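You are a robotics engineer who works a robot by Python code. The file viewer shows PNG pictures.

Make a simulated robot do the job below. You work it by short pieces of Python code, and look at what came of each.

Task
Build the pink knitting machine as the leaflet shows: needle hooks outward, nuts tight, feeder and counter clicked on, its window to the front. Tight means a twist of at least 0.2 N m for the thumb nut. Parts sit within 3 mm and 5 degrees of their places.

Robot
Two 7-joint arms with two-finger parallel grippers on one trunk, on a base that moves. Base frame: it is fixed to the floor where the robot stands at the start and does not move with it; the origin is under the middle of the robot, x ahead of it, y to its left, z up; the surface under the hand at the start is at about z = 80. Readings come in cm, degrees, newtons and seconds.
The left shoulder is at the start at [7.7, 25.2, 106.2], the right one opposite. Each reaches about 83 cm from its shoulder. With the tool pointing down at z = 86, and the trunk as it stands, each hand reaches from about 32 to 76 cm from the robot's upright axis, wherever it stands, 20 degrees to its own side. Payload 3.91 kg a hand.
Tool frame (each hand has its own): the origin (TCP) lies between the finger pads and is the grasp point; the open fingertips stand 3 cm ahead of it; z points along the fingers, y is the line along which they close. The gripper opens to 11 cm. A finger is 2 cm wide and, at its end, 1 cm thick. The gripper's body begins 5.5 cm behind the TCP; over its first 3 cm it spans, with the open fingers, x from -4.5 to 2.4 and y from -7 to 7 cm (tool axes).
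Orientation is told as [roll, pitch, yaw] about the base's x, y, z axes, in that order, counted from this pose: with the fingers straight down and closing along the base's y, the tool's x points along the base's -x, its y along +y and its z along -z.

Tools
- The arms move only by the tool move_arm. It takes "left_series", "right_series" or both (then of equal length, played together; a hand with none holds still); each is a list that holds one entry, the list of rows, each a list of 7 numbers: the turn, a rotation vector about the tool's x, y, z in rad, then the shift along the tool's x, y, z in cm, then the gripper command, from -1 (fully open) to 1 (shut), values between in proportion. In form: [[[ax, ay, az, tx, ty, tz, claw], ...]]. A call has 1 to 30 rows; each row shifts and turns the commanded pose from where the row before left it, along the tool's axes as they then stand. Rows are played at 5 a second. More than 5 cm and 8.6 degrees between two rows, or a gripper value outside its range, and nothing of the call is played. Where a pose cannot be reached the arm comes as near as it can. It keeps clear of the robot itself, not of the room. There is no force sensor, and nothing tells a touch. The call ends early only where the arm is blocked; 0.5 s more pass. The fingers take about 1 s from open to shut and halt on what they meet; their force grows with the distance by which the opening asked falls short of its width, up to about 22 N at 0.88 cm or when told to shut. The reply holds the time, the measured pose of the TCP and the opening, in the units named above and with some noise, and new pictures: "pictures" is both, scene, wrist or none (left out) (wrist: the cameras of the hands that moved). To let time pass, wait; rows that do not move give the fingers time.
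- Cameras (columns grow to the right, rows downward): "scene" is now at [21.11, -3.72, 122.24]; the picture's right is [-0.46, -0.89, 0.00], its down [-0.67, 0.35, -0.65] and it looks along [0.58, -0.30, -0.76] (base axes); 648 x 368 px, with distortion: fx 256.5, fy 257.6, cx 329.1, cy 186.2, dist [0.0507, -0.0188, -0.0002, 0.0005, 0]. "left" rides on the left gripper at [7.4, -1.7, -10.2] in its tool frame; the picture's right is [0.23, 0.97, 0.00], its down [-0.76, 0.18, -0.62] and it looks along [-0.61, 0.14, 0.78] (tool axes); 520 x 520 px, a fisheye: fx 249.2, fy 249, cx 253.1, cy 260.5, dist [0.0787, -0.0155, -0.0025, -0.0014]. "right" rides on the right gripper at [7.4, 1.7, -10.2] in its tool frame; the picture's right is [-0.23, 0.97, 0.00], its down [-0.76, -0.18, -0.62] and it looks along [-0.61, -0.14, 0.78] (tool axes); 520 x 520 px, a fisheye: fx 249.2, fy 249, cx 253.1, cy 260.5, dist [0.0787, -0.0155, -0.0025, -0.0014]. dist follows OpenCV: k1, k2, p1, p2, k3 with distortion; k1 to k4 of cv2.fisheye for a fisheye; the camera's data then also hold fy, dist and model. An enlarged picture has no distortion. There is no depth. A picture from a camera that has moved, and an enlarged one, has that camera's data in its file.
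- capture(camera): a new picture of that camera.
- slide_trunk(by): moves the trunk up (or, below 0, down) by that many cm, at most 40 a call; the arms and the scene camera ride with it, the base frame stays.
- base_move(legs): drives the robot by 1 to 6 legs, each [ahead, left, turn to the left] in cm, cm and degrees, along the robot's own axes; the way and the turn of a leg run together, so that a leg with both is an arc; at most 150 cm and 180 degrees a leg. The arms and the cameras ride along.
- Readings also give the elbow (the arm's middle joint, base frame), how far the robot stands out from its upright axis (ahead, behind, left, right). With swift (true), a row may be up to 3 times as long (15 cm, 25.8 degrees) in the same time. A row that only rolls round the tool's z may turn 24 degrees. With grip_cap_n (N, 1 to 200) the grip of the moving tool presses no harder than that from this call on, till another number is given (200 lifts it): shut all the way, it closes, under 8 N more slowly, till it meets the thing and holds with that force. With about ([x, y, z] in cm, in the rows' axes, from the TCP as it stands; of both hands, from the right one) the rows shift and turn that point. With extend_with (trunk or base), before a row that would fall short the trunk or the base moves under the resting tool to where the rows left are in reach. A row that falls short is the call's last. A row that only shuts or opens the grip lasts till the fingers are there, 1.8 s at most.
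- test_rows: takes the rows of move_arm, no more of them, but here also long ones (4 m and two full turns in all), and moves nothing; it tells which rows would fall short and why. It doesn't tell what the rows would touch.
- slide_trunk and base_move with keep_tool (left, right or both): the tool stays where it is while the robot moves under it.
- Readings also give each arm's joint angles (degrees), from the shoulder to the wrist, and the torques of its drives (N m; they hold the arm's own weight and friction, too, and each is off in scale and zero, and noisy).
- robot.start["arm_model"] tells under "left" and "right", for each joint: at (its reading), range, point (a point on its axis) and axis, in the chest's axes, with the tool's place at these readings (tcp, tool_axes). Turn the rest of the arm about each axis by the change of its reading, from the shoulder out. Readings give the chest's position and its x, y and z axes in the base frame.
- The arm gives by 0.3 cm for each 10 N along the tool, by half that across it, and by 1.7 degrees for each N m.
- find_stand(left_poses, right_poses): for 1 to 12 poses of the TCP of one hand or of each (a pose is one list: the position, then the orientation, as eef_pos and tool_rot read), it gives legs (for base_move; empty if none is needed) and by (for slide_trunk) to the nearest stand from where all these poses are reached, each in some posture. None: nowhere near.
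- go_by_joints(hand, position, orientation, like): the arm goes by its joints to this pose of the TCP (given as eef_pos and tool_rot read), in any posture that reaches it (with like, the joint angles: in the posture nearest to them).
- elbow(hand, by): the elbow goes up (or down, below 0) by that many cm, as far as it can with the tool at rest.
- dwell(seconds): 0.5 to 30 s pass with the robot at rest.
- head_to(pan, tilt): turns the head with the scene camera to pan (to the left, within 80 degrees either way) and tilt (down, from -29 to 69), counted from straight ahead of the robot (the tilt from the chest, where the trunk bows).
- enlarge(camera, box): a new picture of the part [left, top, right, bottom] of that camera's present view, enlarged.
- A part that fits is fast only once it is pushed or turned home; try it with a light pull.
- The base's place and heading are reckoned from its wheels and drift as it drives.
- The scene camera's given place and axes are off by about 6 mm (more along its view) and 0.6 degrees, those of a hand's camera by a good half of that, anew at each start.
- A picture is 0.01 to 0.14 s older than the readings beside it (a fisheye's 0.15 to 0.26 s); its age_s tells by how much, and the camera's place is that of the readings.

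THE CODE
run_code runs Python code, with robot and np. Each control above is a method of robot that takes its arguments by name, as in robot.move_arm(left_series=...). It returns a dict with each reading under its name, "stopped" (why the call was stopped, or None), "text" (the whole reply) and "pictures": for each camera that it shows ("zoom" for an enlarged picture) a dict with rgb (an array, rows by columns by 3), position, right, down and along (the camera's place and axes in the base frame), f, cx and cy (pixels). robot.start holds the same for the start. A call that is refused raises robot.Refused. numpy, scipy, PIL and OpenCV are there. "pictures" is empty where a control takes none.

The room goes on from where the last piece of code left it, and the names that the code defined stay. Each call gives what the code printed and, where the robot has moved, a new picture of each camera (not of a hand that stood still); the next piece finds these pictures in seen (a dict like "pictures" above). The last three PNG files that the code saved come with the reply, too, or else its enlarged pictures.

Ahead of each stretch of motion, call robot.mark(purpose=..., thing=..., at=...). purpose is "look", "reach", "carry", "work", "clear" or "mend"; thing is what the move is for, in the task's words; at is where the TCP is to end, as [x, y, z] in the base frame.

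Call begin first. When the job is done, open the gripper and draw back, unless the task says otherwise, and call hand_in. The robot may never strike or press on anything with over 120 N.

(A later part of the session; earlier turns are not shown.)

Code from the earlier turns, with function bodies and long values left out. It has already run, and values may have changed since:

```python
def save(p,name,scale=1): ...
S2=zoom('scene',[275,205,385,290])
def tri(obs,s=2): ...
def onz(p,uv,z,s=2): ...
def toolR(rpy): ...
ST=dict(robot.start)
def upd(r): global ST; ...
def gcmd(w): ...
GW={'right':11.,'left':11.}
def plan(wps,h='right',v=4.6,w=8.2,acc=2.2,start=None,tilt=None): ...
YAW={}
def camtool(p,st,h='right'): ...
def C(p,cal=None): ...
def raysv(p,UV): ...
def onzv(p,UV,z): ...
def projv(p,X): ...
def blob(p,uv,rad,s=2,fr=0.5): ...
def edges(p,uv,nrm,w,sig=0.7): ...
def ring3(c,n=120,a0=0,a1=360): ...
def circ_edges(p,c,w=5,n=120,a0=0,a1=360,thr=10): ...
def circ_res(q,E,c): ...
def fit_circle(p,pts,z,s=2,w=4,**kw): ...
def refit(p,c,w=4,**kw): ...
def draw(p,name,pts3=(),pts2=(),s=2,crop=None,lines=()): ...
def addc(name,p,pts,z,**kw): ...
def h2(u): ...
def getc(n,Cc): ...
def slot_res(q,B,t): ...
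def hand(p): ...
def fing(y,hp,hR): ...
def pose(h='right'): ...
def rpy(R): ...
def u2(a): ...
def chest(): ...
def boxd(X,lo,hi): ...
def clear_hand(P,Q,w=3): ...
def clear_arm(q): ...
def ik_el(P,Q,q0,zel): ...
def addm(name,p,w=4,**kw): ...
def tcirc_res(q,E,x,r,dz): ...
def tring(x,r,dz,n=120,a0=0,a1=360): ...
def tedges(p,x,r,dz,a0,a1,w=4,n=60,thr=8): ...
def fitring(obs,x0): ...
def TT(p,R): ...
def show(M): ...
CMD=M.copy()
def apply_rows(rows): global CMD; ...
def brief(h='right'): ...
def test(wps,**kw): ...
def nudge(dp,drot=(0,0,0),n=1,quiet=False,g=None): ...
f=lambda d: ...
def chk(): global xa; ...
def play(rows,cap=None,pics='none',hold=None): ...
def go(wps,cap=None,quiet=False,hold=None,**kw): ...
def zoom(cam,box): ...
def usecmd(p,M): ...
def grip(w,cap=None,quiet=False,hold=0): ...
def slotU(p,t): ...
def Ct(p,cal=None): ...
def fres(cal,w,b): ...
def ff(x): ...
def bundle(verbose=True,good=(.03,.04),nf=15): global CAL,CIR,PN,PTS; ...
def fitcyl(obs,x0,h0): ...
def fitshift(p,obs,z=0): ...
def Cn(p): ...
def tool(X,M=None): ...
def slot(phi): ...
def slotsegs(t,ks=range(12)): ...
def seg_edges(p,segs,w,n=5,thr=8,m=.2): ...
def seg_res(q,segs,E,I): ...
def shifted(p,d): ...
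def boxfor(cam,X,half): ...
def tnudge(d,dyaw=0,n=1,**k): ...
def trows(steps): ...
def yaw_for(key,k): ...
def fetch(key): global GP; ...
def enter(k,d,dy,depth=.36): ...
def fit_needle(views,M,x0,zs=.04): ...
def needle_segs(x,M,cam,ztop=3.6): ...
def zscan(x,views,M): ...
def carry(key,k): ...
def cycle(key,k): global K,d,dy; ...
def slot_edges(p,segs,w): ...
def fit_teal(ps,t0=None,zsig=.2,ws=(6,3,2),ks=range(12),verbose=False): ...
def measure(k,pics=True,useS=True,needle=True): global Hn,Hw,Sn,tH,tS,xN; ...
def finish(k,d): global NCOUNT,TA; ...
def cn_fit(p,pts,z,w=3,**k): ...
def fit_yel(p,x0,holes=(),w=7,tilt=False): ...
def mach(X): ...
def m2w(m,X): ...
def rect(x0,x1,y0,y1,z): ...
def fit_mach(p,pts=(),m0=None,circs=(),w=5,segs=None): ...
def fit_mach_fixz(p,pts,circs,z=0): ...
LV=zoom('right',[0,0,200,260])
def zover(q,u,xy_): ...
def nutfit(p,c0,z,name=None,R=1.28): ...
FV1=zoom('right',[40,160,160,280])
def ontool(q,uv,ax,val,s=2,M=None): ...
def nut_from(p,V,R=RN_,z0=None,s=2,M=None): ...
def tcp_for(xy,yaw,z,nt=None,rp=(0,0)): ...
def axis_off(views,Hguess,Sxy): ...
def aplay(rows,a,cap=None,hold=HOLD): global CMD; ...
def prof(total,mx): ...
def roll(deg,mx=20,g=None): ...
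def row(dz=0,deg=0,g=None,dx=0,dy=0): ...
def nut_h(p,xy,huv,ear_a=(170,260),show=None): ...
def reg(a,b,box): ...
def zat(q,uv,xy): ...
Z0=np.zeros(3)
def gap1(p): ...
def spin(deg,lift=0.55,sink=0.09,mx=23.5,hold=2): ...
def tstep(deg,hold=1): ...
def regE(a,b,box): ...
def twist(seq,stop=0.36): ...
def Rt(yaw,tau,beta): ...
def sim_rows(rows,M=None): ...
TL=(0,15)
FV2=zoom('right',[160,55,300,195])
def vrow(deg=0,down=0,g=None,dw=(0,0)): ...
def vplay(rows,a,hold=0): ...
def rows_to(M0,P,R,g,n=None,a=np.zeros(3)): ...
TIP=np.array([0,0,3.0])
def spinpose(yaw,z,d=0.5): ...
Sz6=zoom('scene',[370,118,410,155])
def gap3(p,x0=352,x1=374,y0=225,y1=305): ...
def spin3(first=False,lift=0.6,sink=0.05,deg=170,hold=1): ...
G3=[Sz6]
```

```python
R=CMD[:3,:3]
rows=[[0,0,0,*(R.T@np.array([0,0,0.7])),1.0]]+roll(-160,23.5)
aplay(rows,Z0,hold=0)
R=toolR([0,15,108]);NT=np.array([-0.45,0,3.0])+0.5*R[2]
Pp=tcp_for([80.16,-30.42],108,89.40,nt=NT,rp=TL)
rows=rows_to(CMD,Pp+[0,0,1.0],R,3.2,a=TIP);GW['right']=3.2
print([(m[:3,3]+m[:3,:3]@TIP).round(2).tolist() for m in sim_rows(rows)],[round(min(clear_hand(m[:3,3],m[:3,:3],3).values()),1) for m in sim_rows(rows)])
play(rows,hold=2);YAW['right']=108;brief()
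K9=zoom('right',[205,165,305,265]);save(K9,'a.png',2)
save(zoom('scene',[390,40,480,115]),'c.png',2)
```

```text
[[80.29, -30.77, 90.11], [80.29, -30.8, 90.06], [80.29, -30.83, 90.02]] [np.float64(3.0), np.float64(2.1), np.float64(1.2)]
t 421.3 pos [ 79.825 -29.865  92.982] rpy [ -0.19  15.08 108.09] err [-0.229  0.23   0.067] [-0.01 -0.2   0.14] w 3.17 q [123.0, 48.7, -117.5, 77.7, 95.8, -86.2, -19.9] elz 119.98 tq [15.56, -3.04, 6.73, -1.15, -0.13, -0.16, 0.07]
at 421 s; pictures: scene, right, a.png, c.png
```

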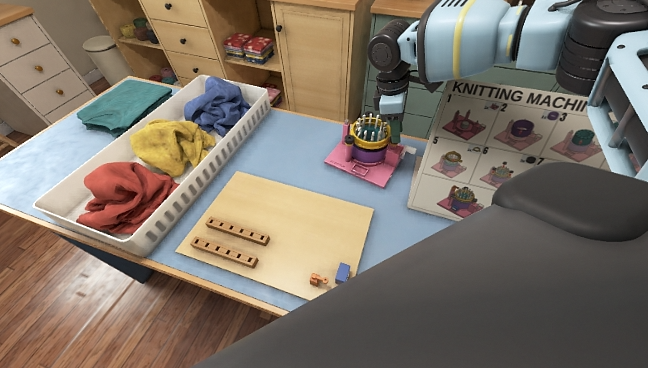

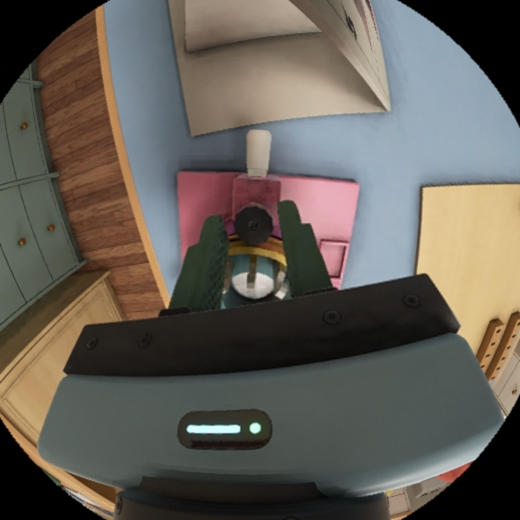

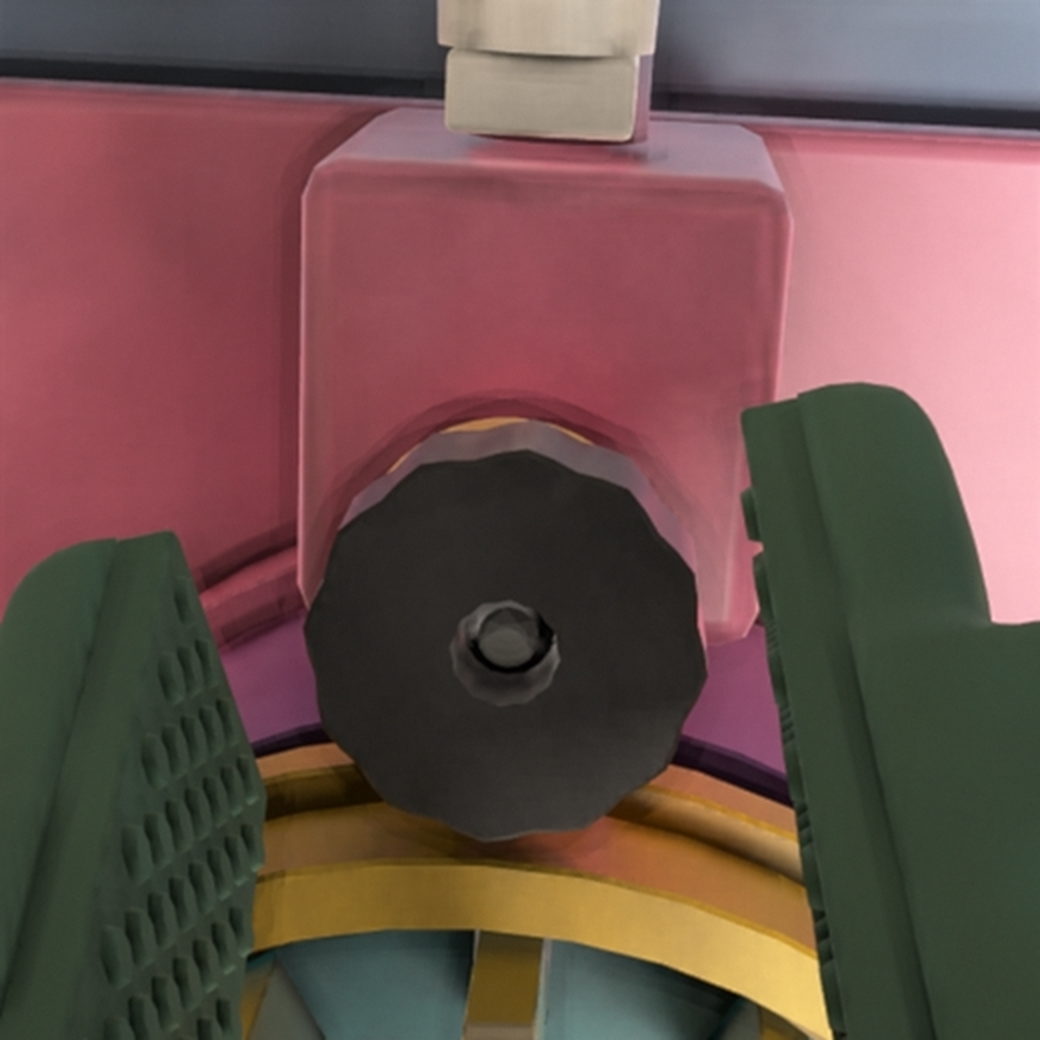

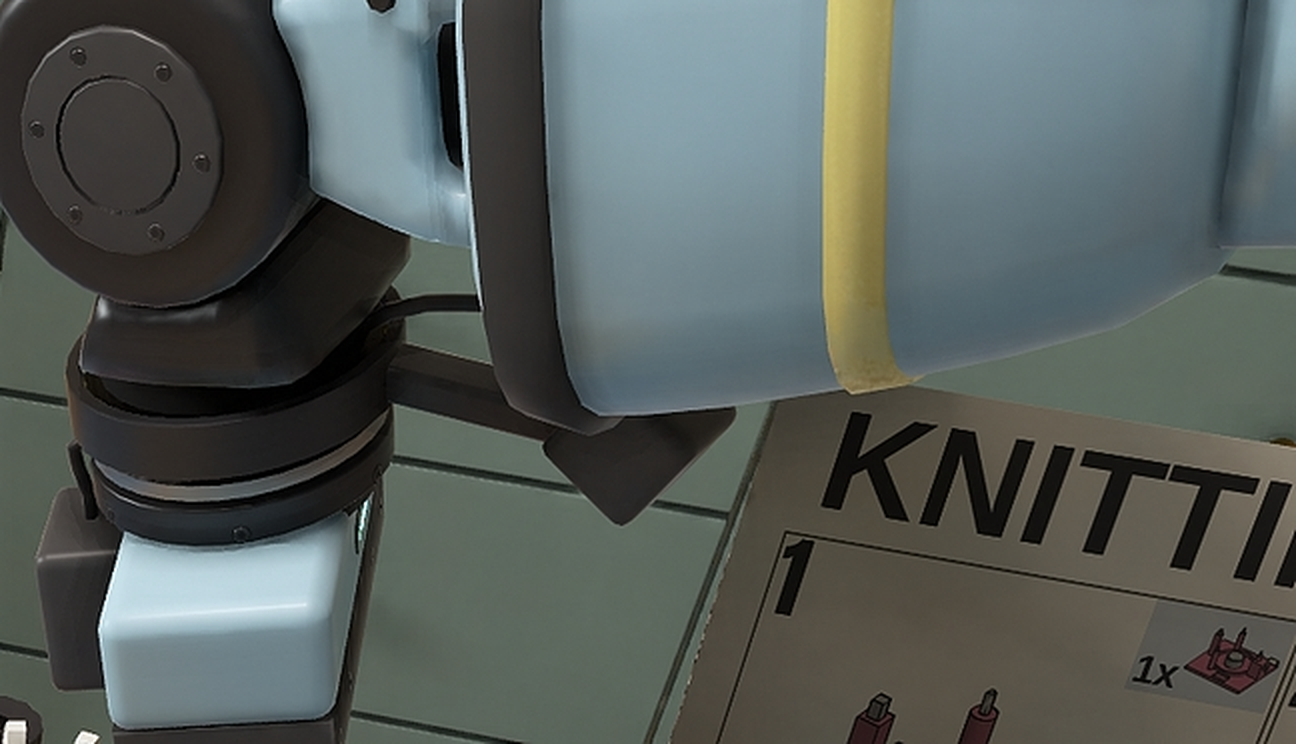

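```python
c,ph,e=nut_from(K9,[(527,450),(628,489),(695,572),(707,676),(668,768),(584,830),(485,841),(388,802),(322,722),(304,623),(338,529),(420,463)],R=1.277,z0=89.4);print(c,ph,e,tool(c))
c[2]=(c[2]+89.4)/2
P=tcp_for(c[:2],108,c[2],nt=NT,rp=TL);d=P-CMD[:3,3];print(d)
vplay([vrow(0,-d[2]*.5,dw=d[:2]),vrow(0,-d[2]*.5),vrow(),vrow(g=0),vrow()],NT);brief()
L_=[zoom('right',[205,170,295,260])]
def vtwist(seq,stop=0.36):
    for ds in seq:
        vplay([vrow(d) for d in ds],NT);print(ST['time'],ST['right_grip_width'],ST['right_joint torques'],round(YAW['right'],1),'arm',round(clear_arm(np.array(ST['right_joint angles'])),1))
        L_.append(zoom('right',[205,170,295,260]))
        if ST['right_joint torques'][6]>stop:break
vtwist([(6,6,3),(6,6,3),(5,5,3)])
save(np.hstack([n['rgb'][190:490,150:420] for n in L_]),'a.png',1.5)
```

```text
[ 80.177 -30.453  89.474] 29.215372337052266 0.7032747385117057 [-0.525 -0.006  3.421]
[ 0.017 -0.033 -0.963]
t 422.8 pos [ 80.008 -29.932  91.859] rpy [ -0.28  15.14 107.93] err [-0.064  0.196 -0.092] [-0.05 -0.3   0.01] w 2.5 q [121.8, 48.5, -117.5, 77.2, 95.3, -85.2, -19.7] elz 119.58 tq [15.76, -2.63, 6.65, -0.55, 0.1, -0.36, 0.06] 
424.2 2.5 [16.46, 0.22, 6.65, -2.01, -0.52, -0.17, 0.0] 93.0 arm 2.3
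425.1 2.5 [16.94, 0.77, 6.57, -2.27, -0.48, -0.18, 0.15] 78.0 arm 1.5
426.0 2.5 [16.42, 0.48, 6.37, -1.99, -0.35, -0.19, 0.21] 65.0 arm 0.9
at 426 s; pictures: scene, right, a.png
```

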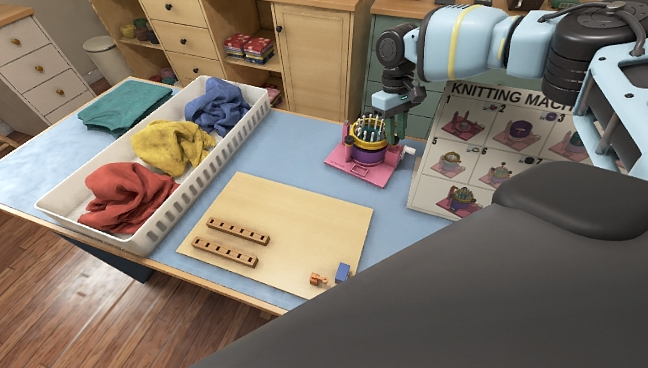

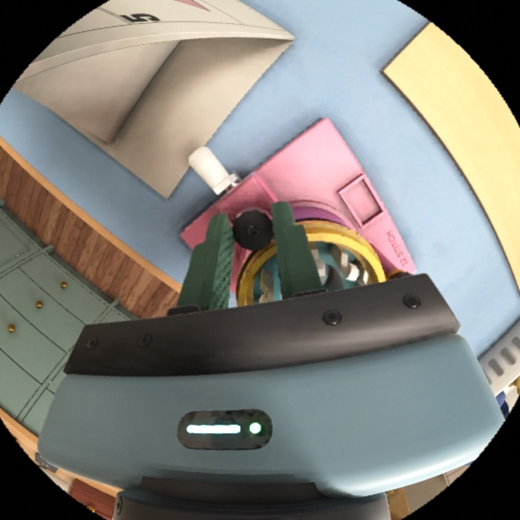

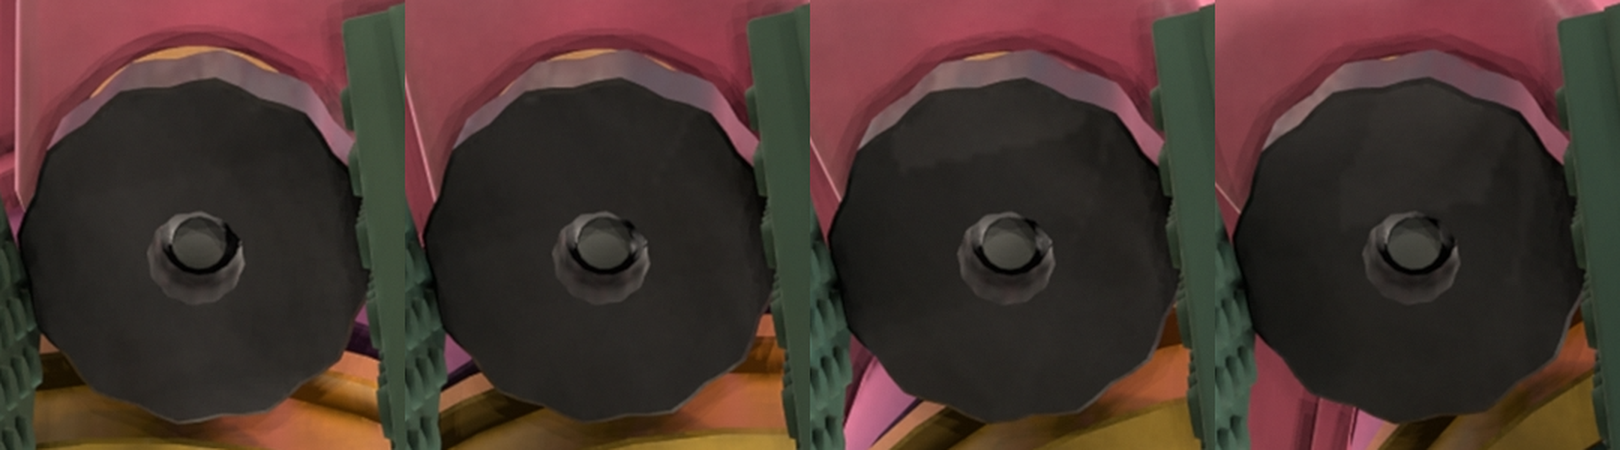

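```python
vplay([vrow(g=3.2),vrow()]+[vrow(-d) for d in (5,8,8,8,8,6)],NT)
r=upd(robot.elbow(hand='right',by=5));brief()
L_=[zoom('right',[205,170,295,260])];save(L_[0],'b.png',1.5)
```

```text
t 430.1 pos [ 80.094 -29.858  91.978] rpy [  0.05  14.91 107.97] err [0.023 0.27  0.027] [ 0.07  0.07 -0.04] w 3.19 q [130.8, 42.6, -137.2, 76.1, 107.8, -75.1, -22.5] elz 123.89 tq [16.64, -3.29, 6.0, -1.77, -0.11, -0.31, 0.03]
at 430 s; pictures: scene, right, b.png
```

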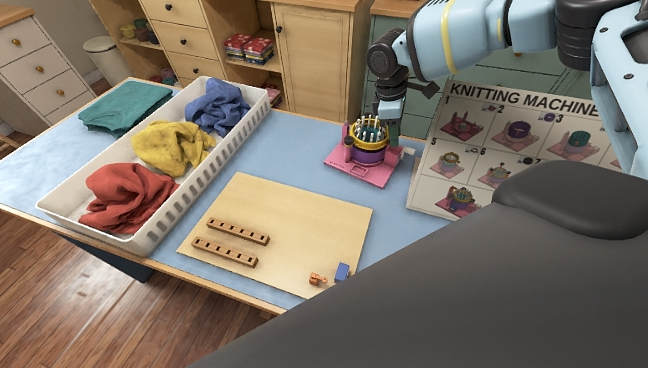

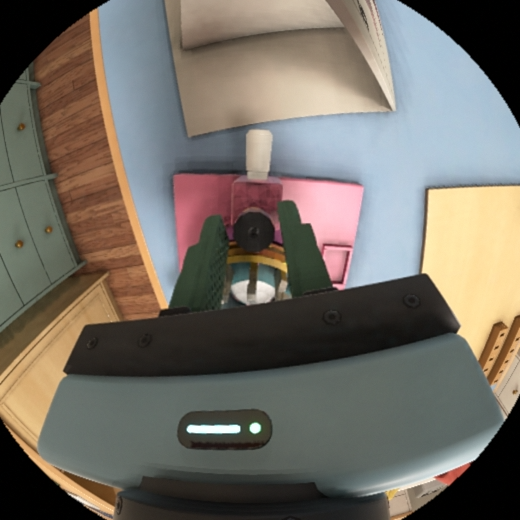

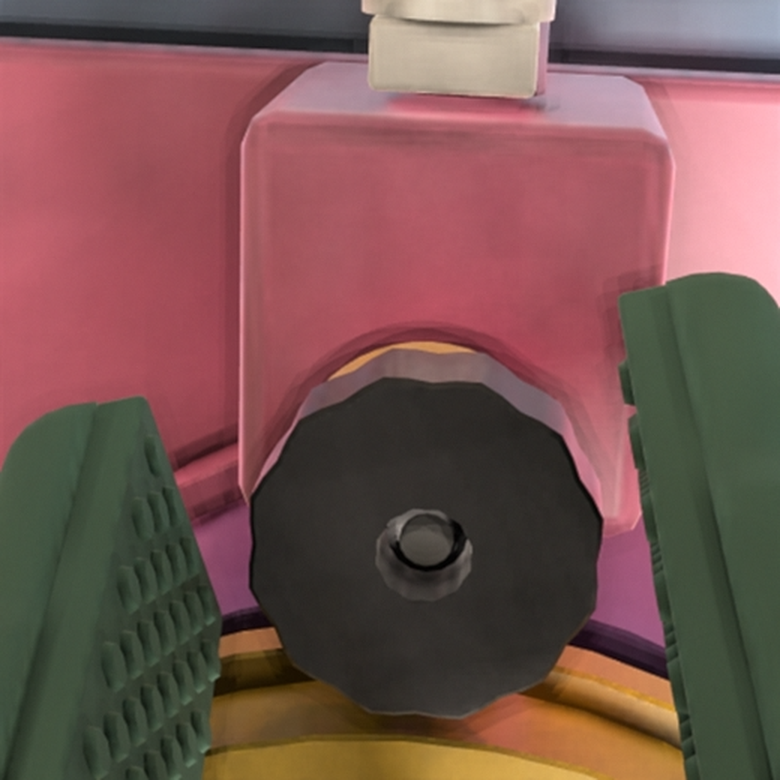

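```python
vplay([vrow(g=0),vrow()],NT);brief()
L_=[zoom('right',[205,170,295,260])]
vtwist([(6,6,3),(6,6,3),(5,5,3)])
save(np.hstack([n['rgb'][190:490,150:420] for n in L_]),'a.png',1.5)
```

```text
t 430.9 pos [ 79.911 -29.928  92.038] rpy [  0.11  14.89 108.  ] err [-0.161  0.2    0.087] [ 0.07  0.13 -0.03] w 2.49 q [130.7, 42.6, -137.1, 76.1, 107.8, -75.2, -22.5] elz 123.89 tq [16.54, -3.83, 5.77, -2.46, -0.26, -0.09, 0.03] 
432.0 2.49 [16.97, -2.32, 6.56, -2.7, -0.35, 0.0, 0.2] 93.0 arm 2.9
433.1 2.49 [17.18, -1.6, 6.72, -2.21, -0.32, -0.08, 0.17] 78.0 arm 1.9
434.0 2.49 [16.97, -1.49, 6.73, -2.07, -0.28, -0.1, 0.15] 65.0 arm 1.3
at 434 s; pictures: scene, right, a.png
```

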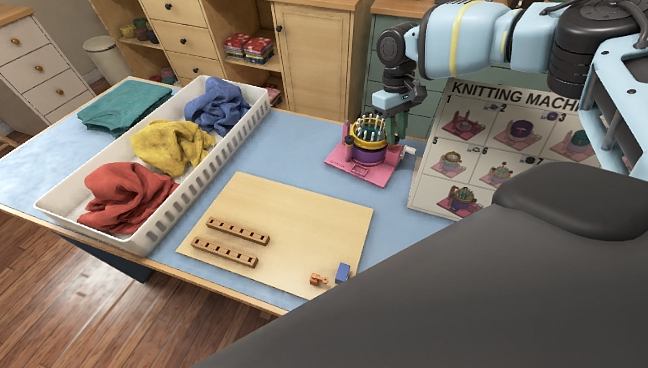

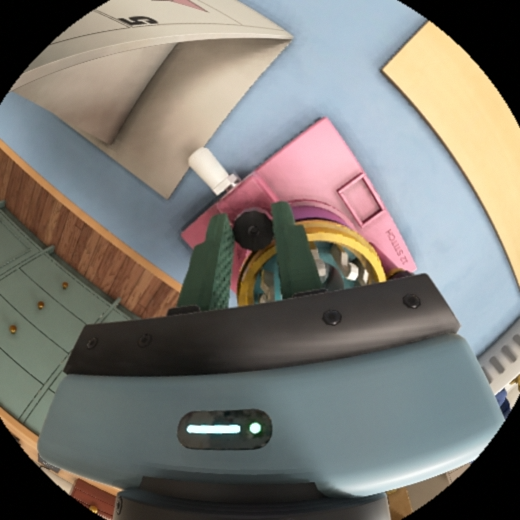

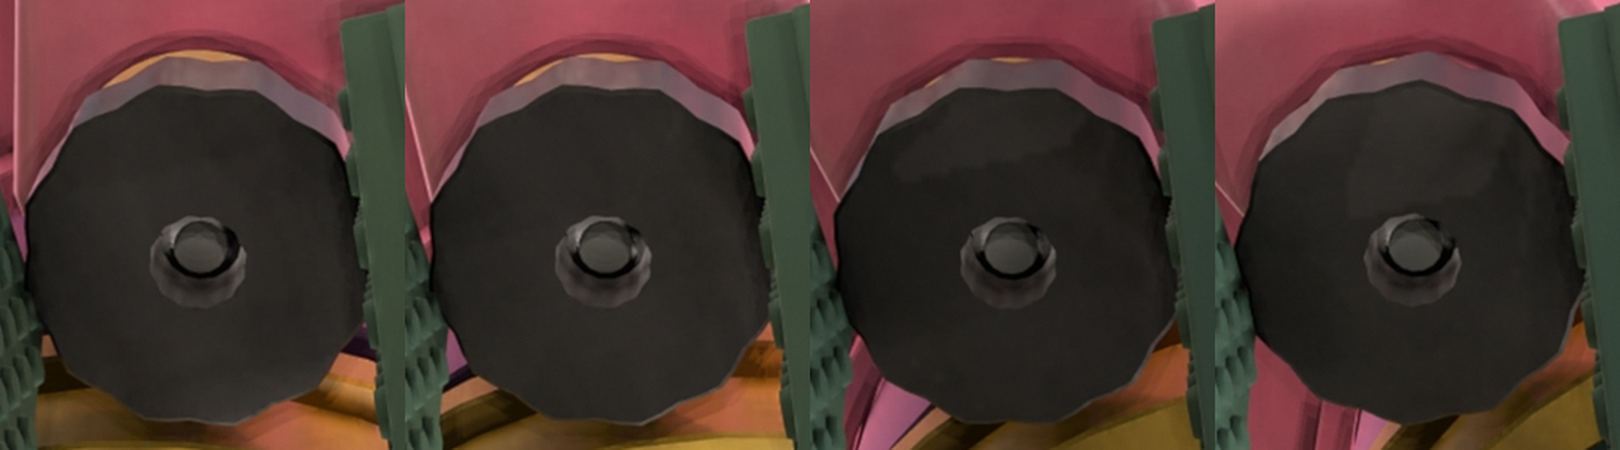

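```python
vplay([vrow(g=3.2),vrow()]+[vrow(-d) for d in (5,8,8,8,8,6)]+[vrow(),vrow(g=0),vrow()],NT);brief()
L_=[zoom('right',[205,170,295,260])]
vtwist([(5,5,3),(4,4,2),(4,4,2),(4,4,2)])
save(np.hstack([n['rgb'][190:490,150:420] for n in L_]),'a.png',1.2)
```

```text
t 437.0 pos [ 79.816 -30.     91.992] rpy [  0.14  15.2  108.21] err [-0.256  0.128  0.041] [-0.23  0.07  0.18] w 2.5 q [125.1, 47.6, -122.4, 77.3, 98.4, -83.4, -20.5] elz 120.75 tq [15.96, -2.76, 6.62, -1.71, -0.23, -0.13, -0.02] 
437.9 2.46 [16.34, -2.7, 7.0, -1.62, -0.12, -0.16, 0.06] 95.0 arm 2.4
438.7 2.39 [16.68, -2.12, 6.84, -2.21, -0.29, -0.02, 0.24] 85.0 arm 2.0
439.6 2.39 [15.98, -0.96, 6.58, -1.73, 0.01, -0.24, 0.28] 75.0 arm 1.8
440.5 2.39 [15.4, -1.51, 6.18, -2.06, -0.15, 0.11, 0.3] 65.0 arm 1.4
at 441 s; pictures: scene, a.png
```

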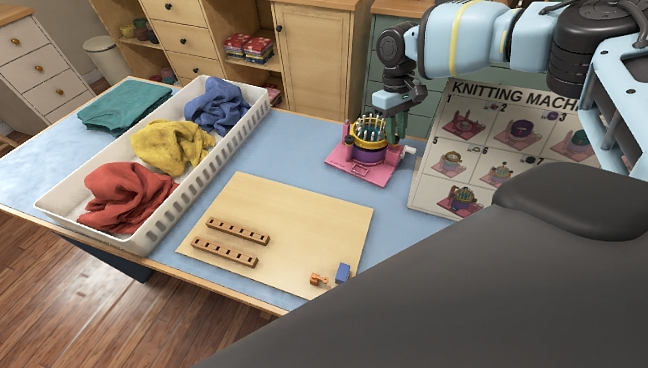

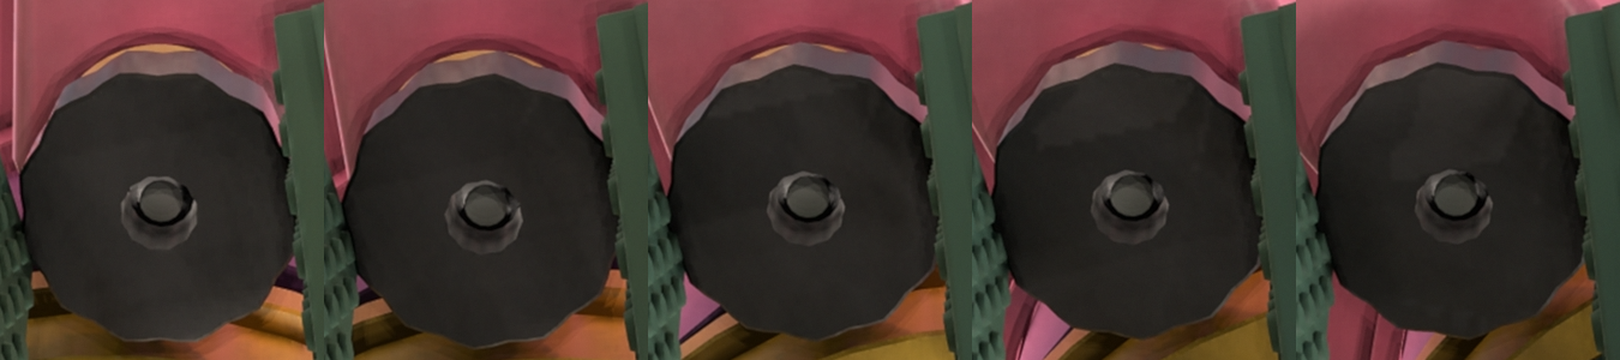

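```python
vplay([vrow(g=3.2),vrow()]+[vrow(-d) for d in (5,8,8,8,8,6)]+[vrow(),vrow(g=0),vrow()],NT);brief()
L_=[zoom('right',[205,170,295,260])]
vtwist([(4,4,2),(4,4,2),(4,4,2)],stop=0.32)
save(np.hstack([n['rgb'][190:490,150:420] for n in L_]),'a.png',1.4)
```

```text
t 443.5 pos [ 79.897 -29.896  91.997] rpy [  0.41  15.04 108.25] err [-0.174  0.233  0.046] [-0.16  0.36  0.15] w 2.4 q [123.5, 47.5, -121.2, 76.4, 98.0, -83.5, -20.9] elz 120.49 tq [16.58, -1.37, 6.66, -1.51, -0.39, 0.0, 0.0] 
444.4 2.39 [16.93, -1.6, 7.02, -2.46, -0.43, 0.03, 0.31] 98.0 arm 2.6
445.3 2.4 [16.95, -1.53, 6.86, -2.27, -0.37, 0.08, 0.32] 88.0 arm 2.2
446.1 2.49 [16.78, -0.96, 6.51, -2.32, -0.38, -0.11, 0.24] 78.0 arm 1.9
at 446 s; pictures: scene, right, a.png
```

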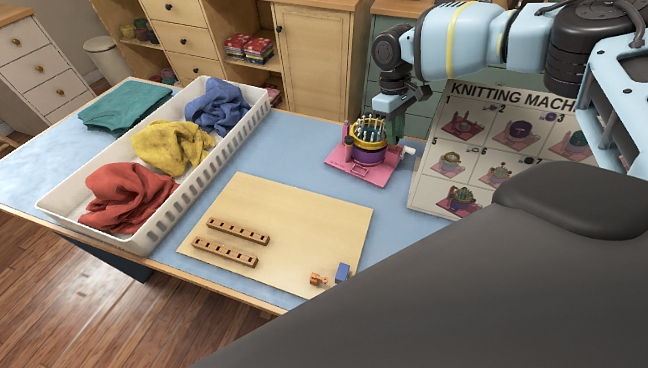

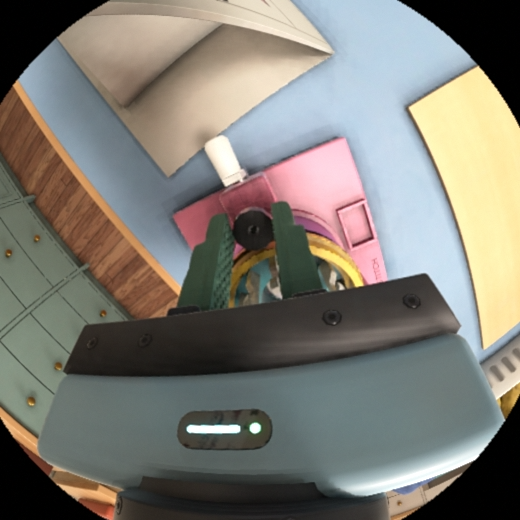

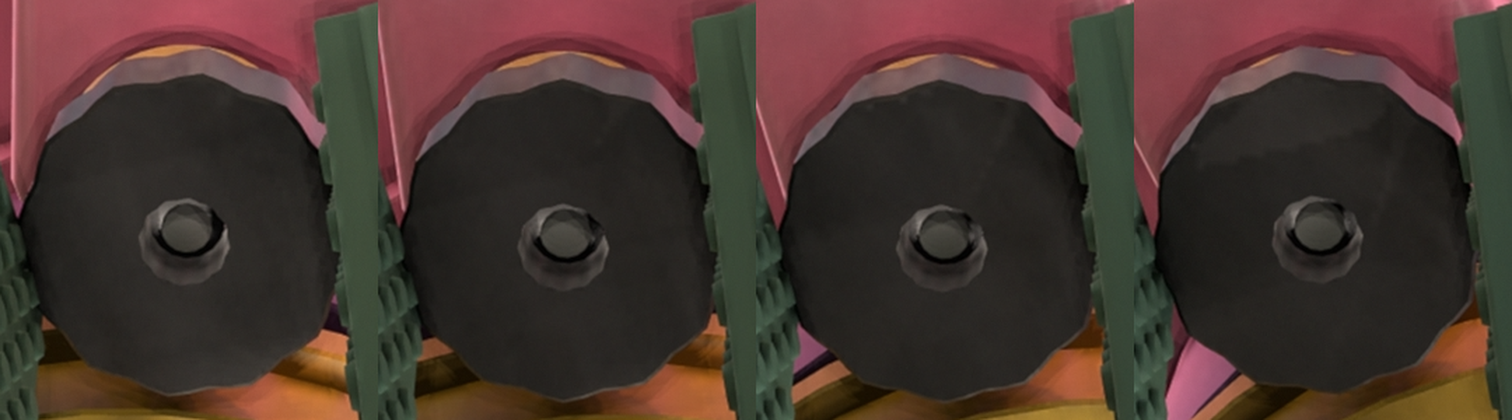

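```python
save(zoom('scene',[470,150,520,195]),'a.png',2)
HB=zoom('scene',[365,75,420,135]);save(HB,'b.png',2)
save(S2 if 'rgb' in S2 else LV,'c.png',2)
```

```text
at 446 s; pictures: a.png, b.png, c.png
```

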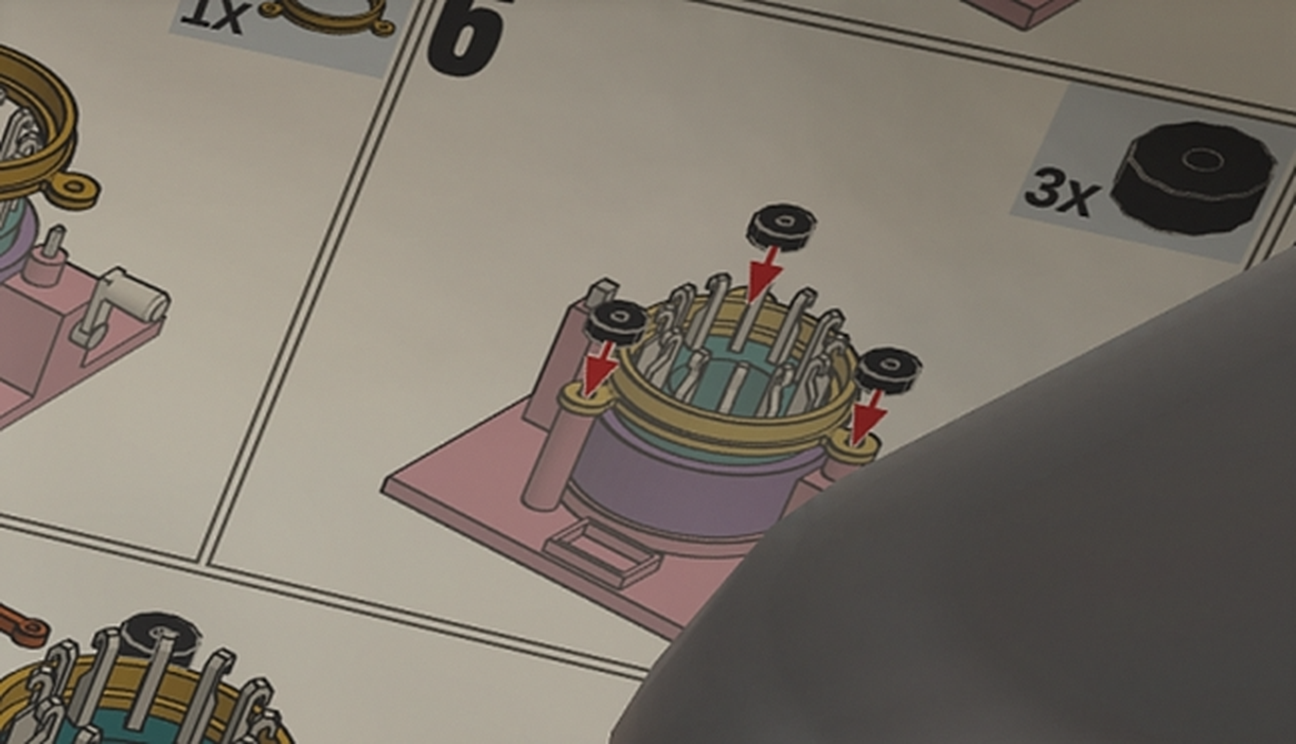

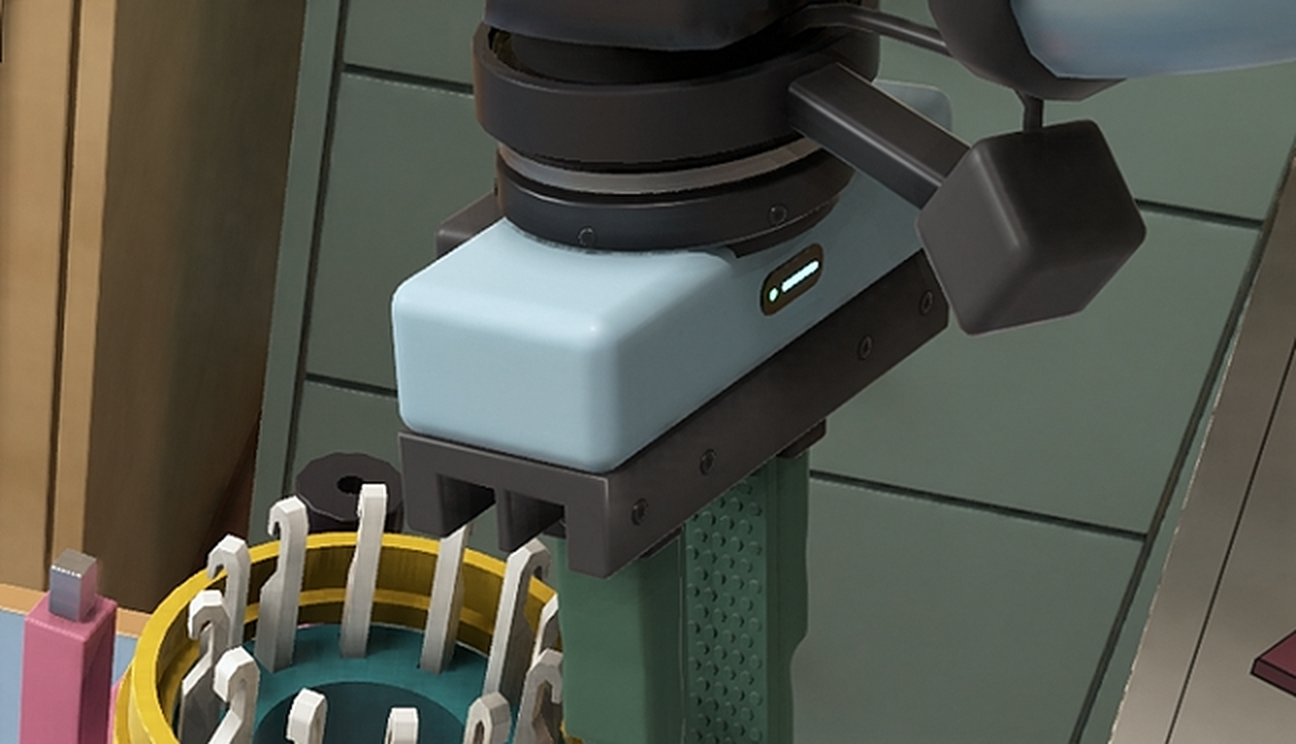

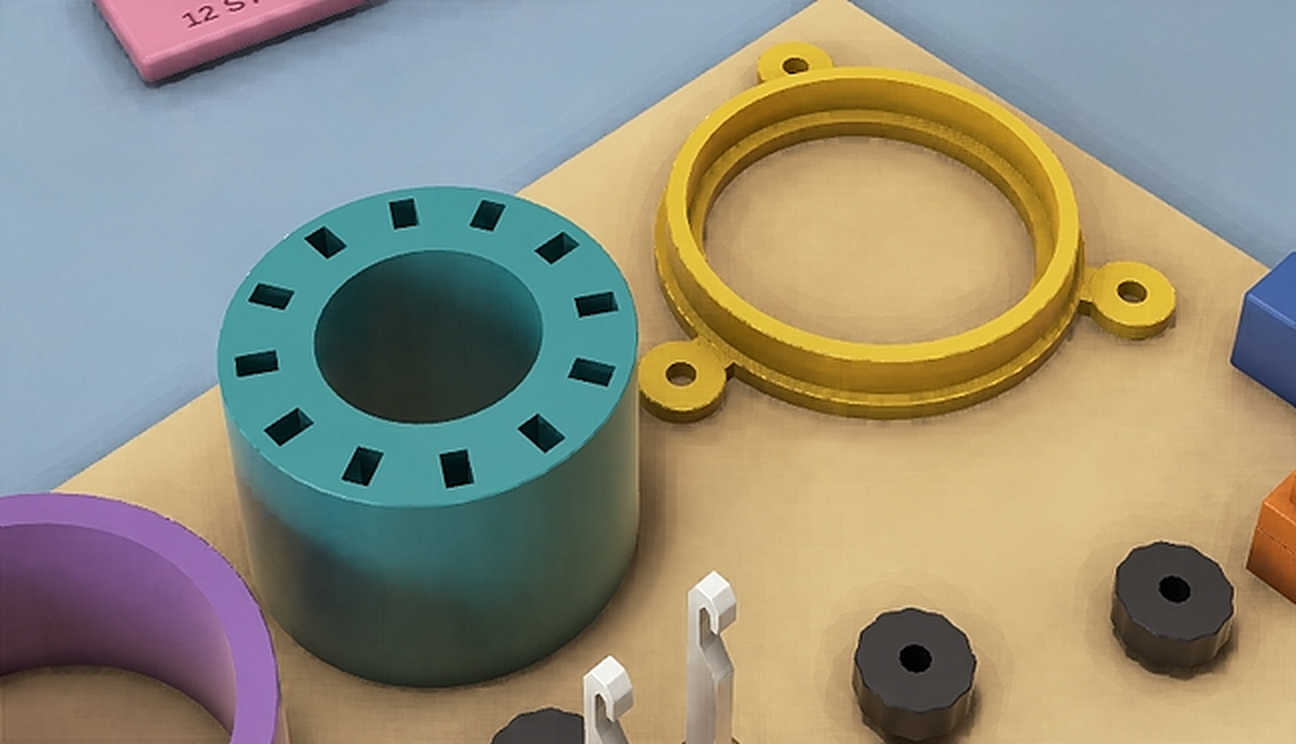

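```python
qa,qb=C(FV2),C(FV1)
# side view shifted so that both agree on the mat's level (hand stood 0.26 high there, 0.1 low here)
qb=dict(qb);qb['position']=qb['position']+np.array([0.05,-0.05,0.26]);qa=dict(qa);qa['position']=qa['position']+np.array([0,0.1,-0.1])
for n,a,b in [('body -x,-y',(812,791),(553,427)),('body -x,+y',(828,950),(689,391)),('body +x,+y',(680,974),(776,531)),('cap -x,-y',(779,838),(558,495)),('cap -x,+y',(788,928),(625,479)),('cap +x,+y',(706,939),(674,550)),('eye',(711,626),(419,565)),
  ('cnt -x,-y',(537,161),(250,682)),('cnt -x,+y',(577,453),(410,646)),('cnt +x,+y',(220,526),(606,877)),('cnt +x,-y',(150,246),(464,904)),('cnt bottom +x+y',(298,568),(701,762))]:
    X,e=tri([(qa,a),(qb,b)]);print(n,X.round(2),e.round(2))
def boxfit(q,pts,z):
    X=np.array([onz(q,u,z) for u in pts]);c=X.mean(0);e=np.roll(X,-1,0)-X
    print(c.round(3),np.linalg.norm(e,axis=1).round(2),(np.degrees(np.arctan2(e[:,1],e[:,0]))%90).round(1));return c
boxfit(qa,[(659,815),(812,791),(828,950),(680,974)],83.1);boxfit(qa,[(698,849),(779,838),(788,928),(706,939)],84.1);print(onz(qa,(711,626),84.1))
boxfit(qa,[(150,246),(537,161),(577,453),(220,526)],83.35)
print('seam',zat(qb,(729,359),(39.95,-31.7)),'bottom',zat(qb,(792,314),(39.95,-31.7)),'top',zat(qb,(689,391),(39.95,-31.7)))
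```

```text
body -x,-y [ 40.41 -33.48  83.24] [0.01 0.01]
body -x,+y [ 40.  -32.   83.2] [0.01 0.01]
body +x,+y [ 41.5  -31.58  83.25] [0.01 0.01]
cap -x,-y [ 40.69 -33.02  84.17] [0.02 0.02]
cap -x,+y [ 40.47 -32.25  84.24] [0. 0.]
cap +x,+y [ 41.24 -32.06  84.23] [0.02 0.02]
eye [ 41.53 -34.71  84.18] [0.01 0.01]
cnt -x,-y [ 43.47 -37.99  83.46] [0.02 0.02]
cnt -x,+y [ 42.97 -36.    83.41] [0.01 0.01]
cnt +x,+y [ 46.23 -35.08  83.52] [0. 0.]
cnt +x,-y [ 46.8  -37.11  83.48] [0. 0.]
cnt bottom +x+y [ 46.28 -35.1   81.05] [0.03 0.03]
[ 40.953 -32.532  83.1  ] [1.57 1.55 1.59 1.58] [14.7 15.1 15.7 14.4]
[ 40.958 -32.538  84.1  ] [0.78 0.82 0.81 0.83] [13.8 14.4 14.1 12.3]
[ 41.538 -34.709  84.1  ]
[ 44.897 -36.575  83.35 ] [3.5  2.08 3.45 2.11] [14.9 14.1 15.4 15.3]
seam 82.7352572073565 bottom 81.3277781724585 top 83.56459186870366
at 446 s; pictures: none, as the robot has not moved
```

```python
Pf=np.array([40.96,-32.53,84.65])
wps=[dict(dp=[0,0,5.5],yaw=YAW['right'],rp=TL,g=3.3,b=2,v=3.5),dict(p=[60,-29.5,96.5],yaw=92,rp=(0,8),g=3.6,b=10),dict(p=Pf+[0,0,6.5],yaw=105,g=3.6,b=2.5),dict(p=Pf,yaw=105,g=3.0,v=2.5)]
test(wps)
rows,k=plan(wps,'right',start=(CMD[:3,3].copy(),CMD[:3,:3].copy()))
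for M in sim_rows(rows):
    q_,err,el=ik_el(M[:3,3],M[:3,:3],np.array([120,40,-126,90,100,-66,10.]),120);print(M[:3,3].round(1).tolist(),round(min(clear_hand(M[:3,3],M[:3,:3]).values()),1),round(clear_arm(q_),1),q_.round(0))
for t in (0,-6,-12):
    q_,err,el=ik_el(np.array([44.88,-36.55,85.5]),toolR([0,t,105]),np.array([120,20,-126,120,100,-66,50.]),119);print(t,q_.round(0),round(err,3))
    q_,err,el=ik_el(np.array([44.88,-36.55,91]),toolR([0,t,105]),np.array([120,20,-126,120,100,-66,50.]),121);print(t,q_.round(0),round(err,3))
```

```text
14 every row is in reach
[80.2, -30.1, 93.2] 3.8 2.4 [ 121.   48. -117.   70.  104.  -88.    3.]
[80.1, -30.1, 96.4] 5.4 4.2 [ 120.   49. -109.   71.  100.  -94.    4.]
[76.2, -30.0, 97.3] 5.1 6.2 [ 120.   52. -105.   82.   98.  -95.   10.]
[71.8, -29.9, 97.1] 6.8 8.2 [ 120.   52. -105.   91.   98.  -93.   16.]
[67.5, -29.8, 96.8] 9.6 10.4 [ 120.   52. -104.   99.   97.  -91.   21.]
[63.1, -29.8, 96.4] 12.6 12.4 [ 120.   50. -104.  106.   96.  -89.   27.]
[58.8, -30.0, 95.7] 15.6 12.5 [ 120.   48. -104.  112.   95.  -86.   32.]
[54.5, -30.5, 94.8] 18.5 12.7 [ 119.   45. -105.  118.   93.  -83.   38.]
[50.3, -31.0, 93.8] 21.3 13.1 [ 119.   41. -107.  122.   90.  -79.   44.]
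[46.1, -31.7, 92.6] 24.0 13.8 [ 119.   35. -109.  126.   87.  -76.   50.]
[42.0, -32.4, 91.2] 26.5 15.0 [ 119.   29. -112.  128.   83.  -72.   57.]
[41.0, -32.5, 88.3] 26.0 15.6 [ 119.   25. -118.  127.   79.  -67.   60.]
[41.0, -32.5, 85.9] 24.9 16.0 [ 120.   22. -123.  126.   77.  -62.   61.]
[41.0, -32.5, 84.7] 24.4 16.3 [ 120.   21. -126.  125.   76.  -59.   62.]
0 [ 118.   33. -125.  133.   71.  -64.   59.] 0.0
0 [ 122.   37. -117.  137.   79.  -70.   57.] 0.0
-6 [ 119.   35. -127.  136.   62.  -61.   64.] 0.0
-6 [ 122.   40. -119.  140.   72.  -67.   60.] 0.0
-12 [ 119.   38. -130.  139.   52.  -58.   68.] 0.0
-12 [ 123.   42. -121.  143.   64.  -64.   63.] 0.0
at 446 s; pictures: scene
```

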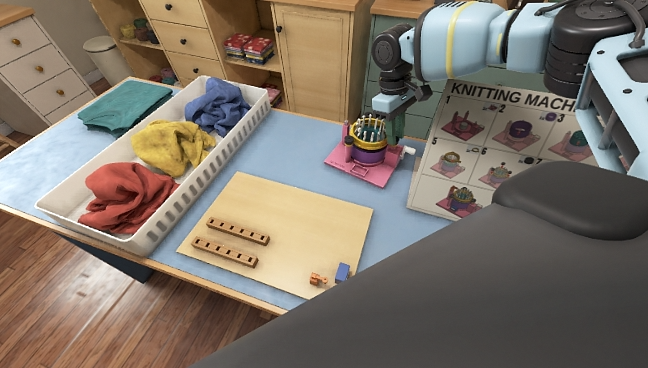

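```python
robot.mark(purpose='clear',thing='thumb nut',at=[80.1,-30.1,97.0])
vplay([vrow(g=3.3)],NT)
robot.mark(purpose='reach',thing='feeder',at=[float(x) for x in Pf])
go(wps,hold=2)
F1=zoom('right',[195,140,305,250]);save(F1,'a.png',2)
CV=zoom('right',[140,60,280,200]);save(CV,'c.png',1.5)
save(zoom('scene',[322,105,430,185]),'b.png',2)
```

```text
t 449.9 pos [ 40.849 -32.661  84.702] rpy [  0.19   0.17 105.14] err [-0.111 -0.131  0.052] [-0.21  0.14  0.14] w 3.01 q [116.1, 23.8, -120.6, 125.4, 74.6, -64.5, 60.7] elz 117.75 tq [13.23, 0.74, 6.24, 1.16, -0.05, 0.01, 0.0]
at 450 s; pictures: scene, right, a.png, c.png, b.png
```

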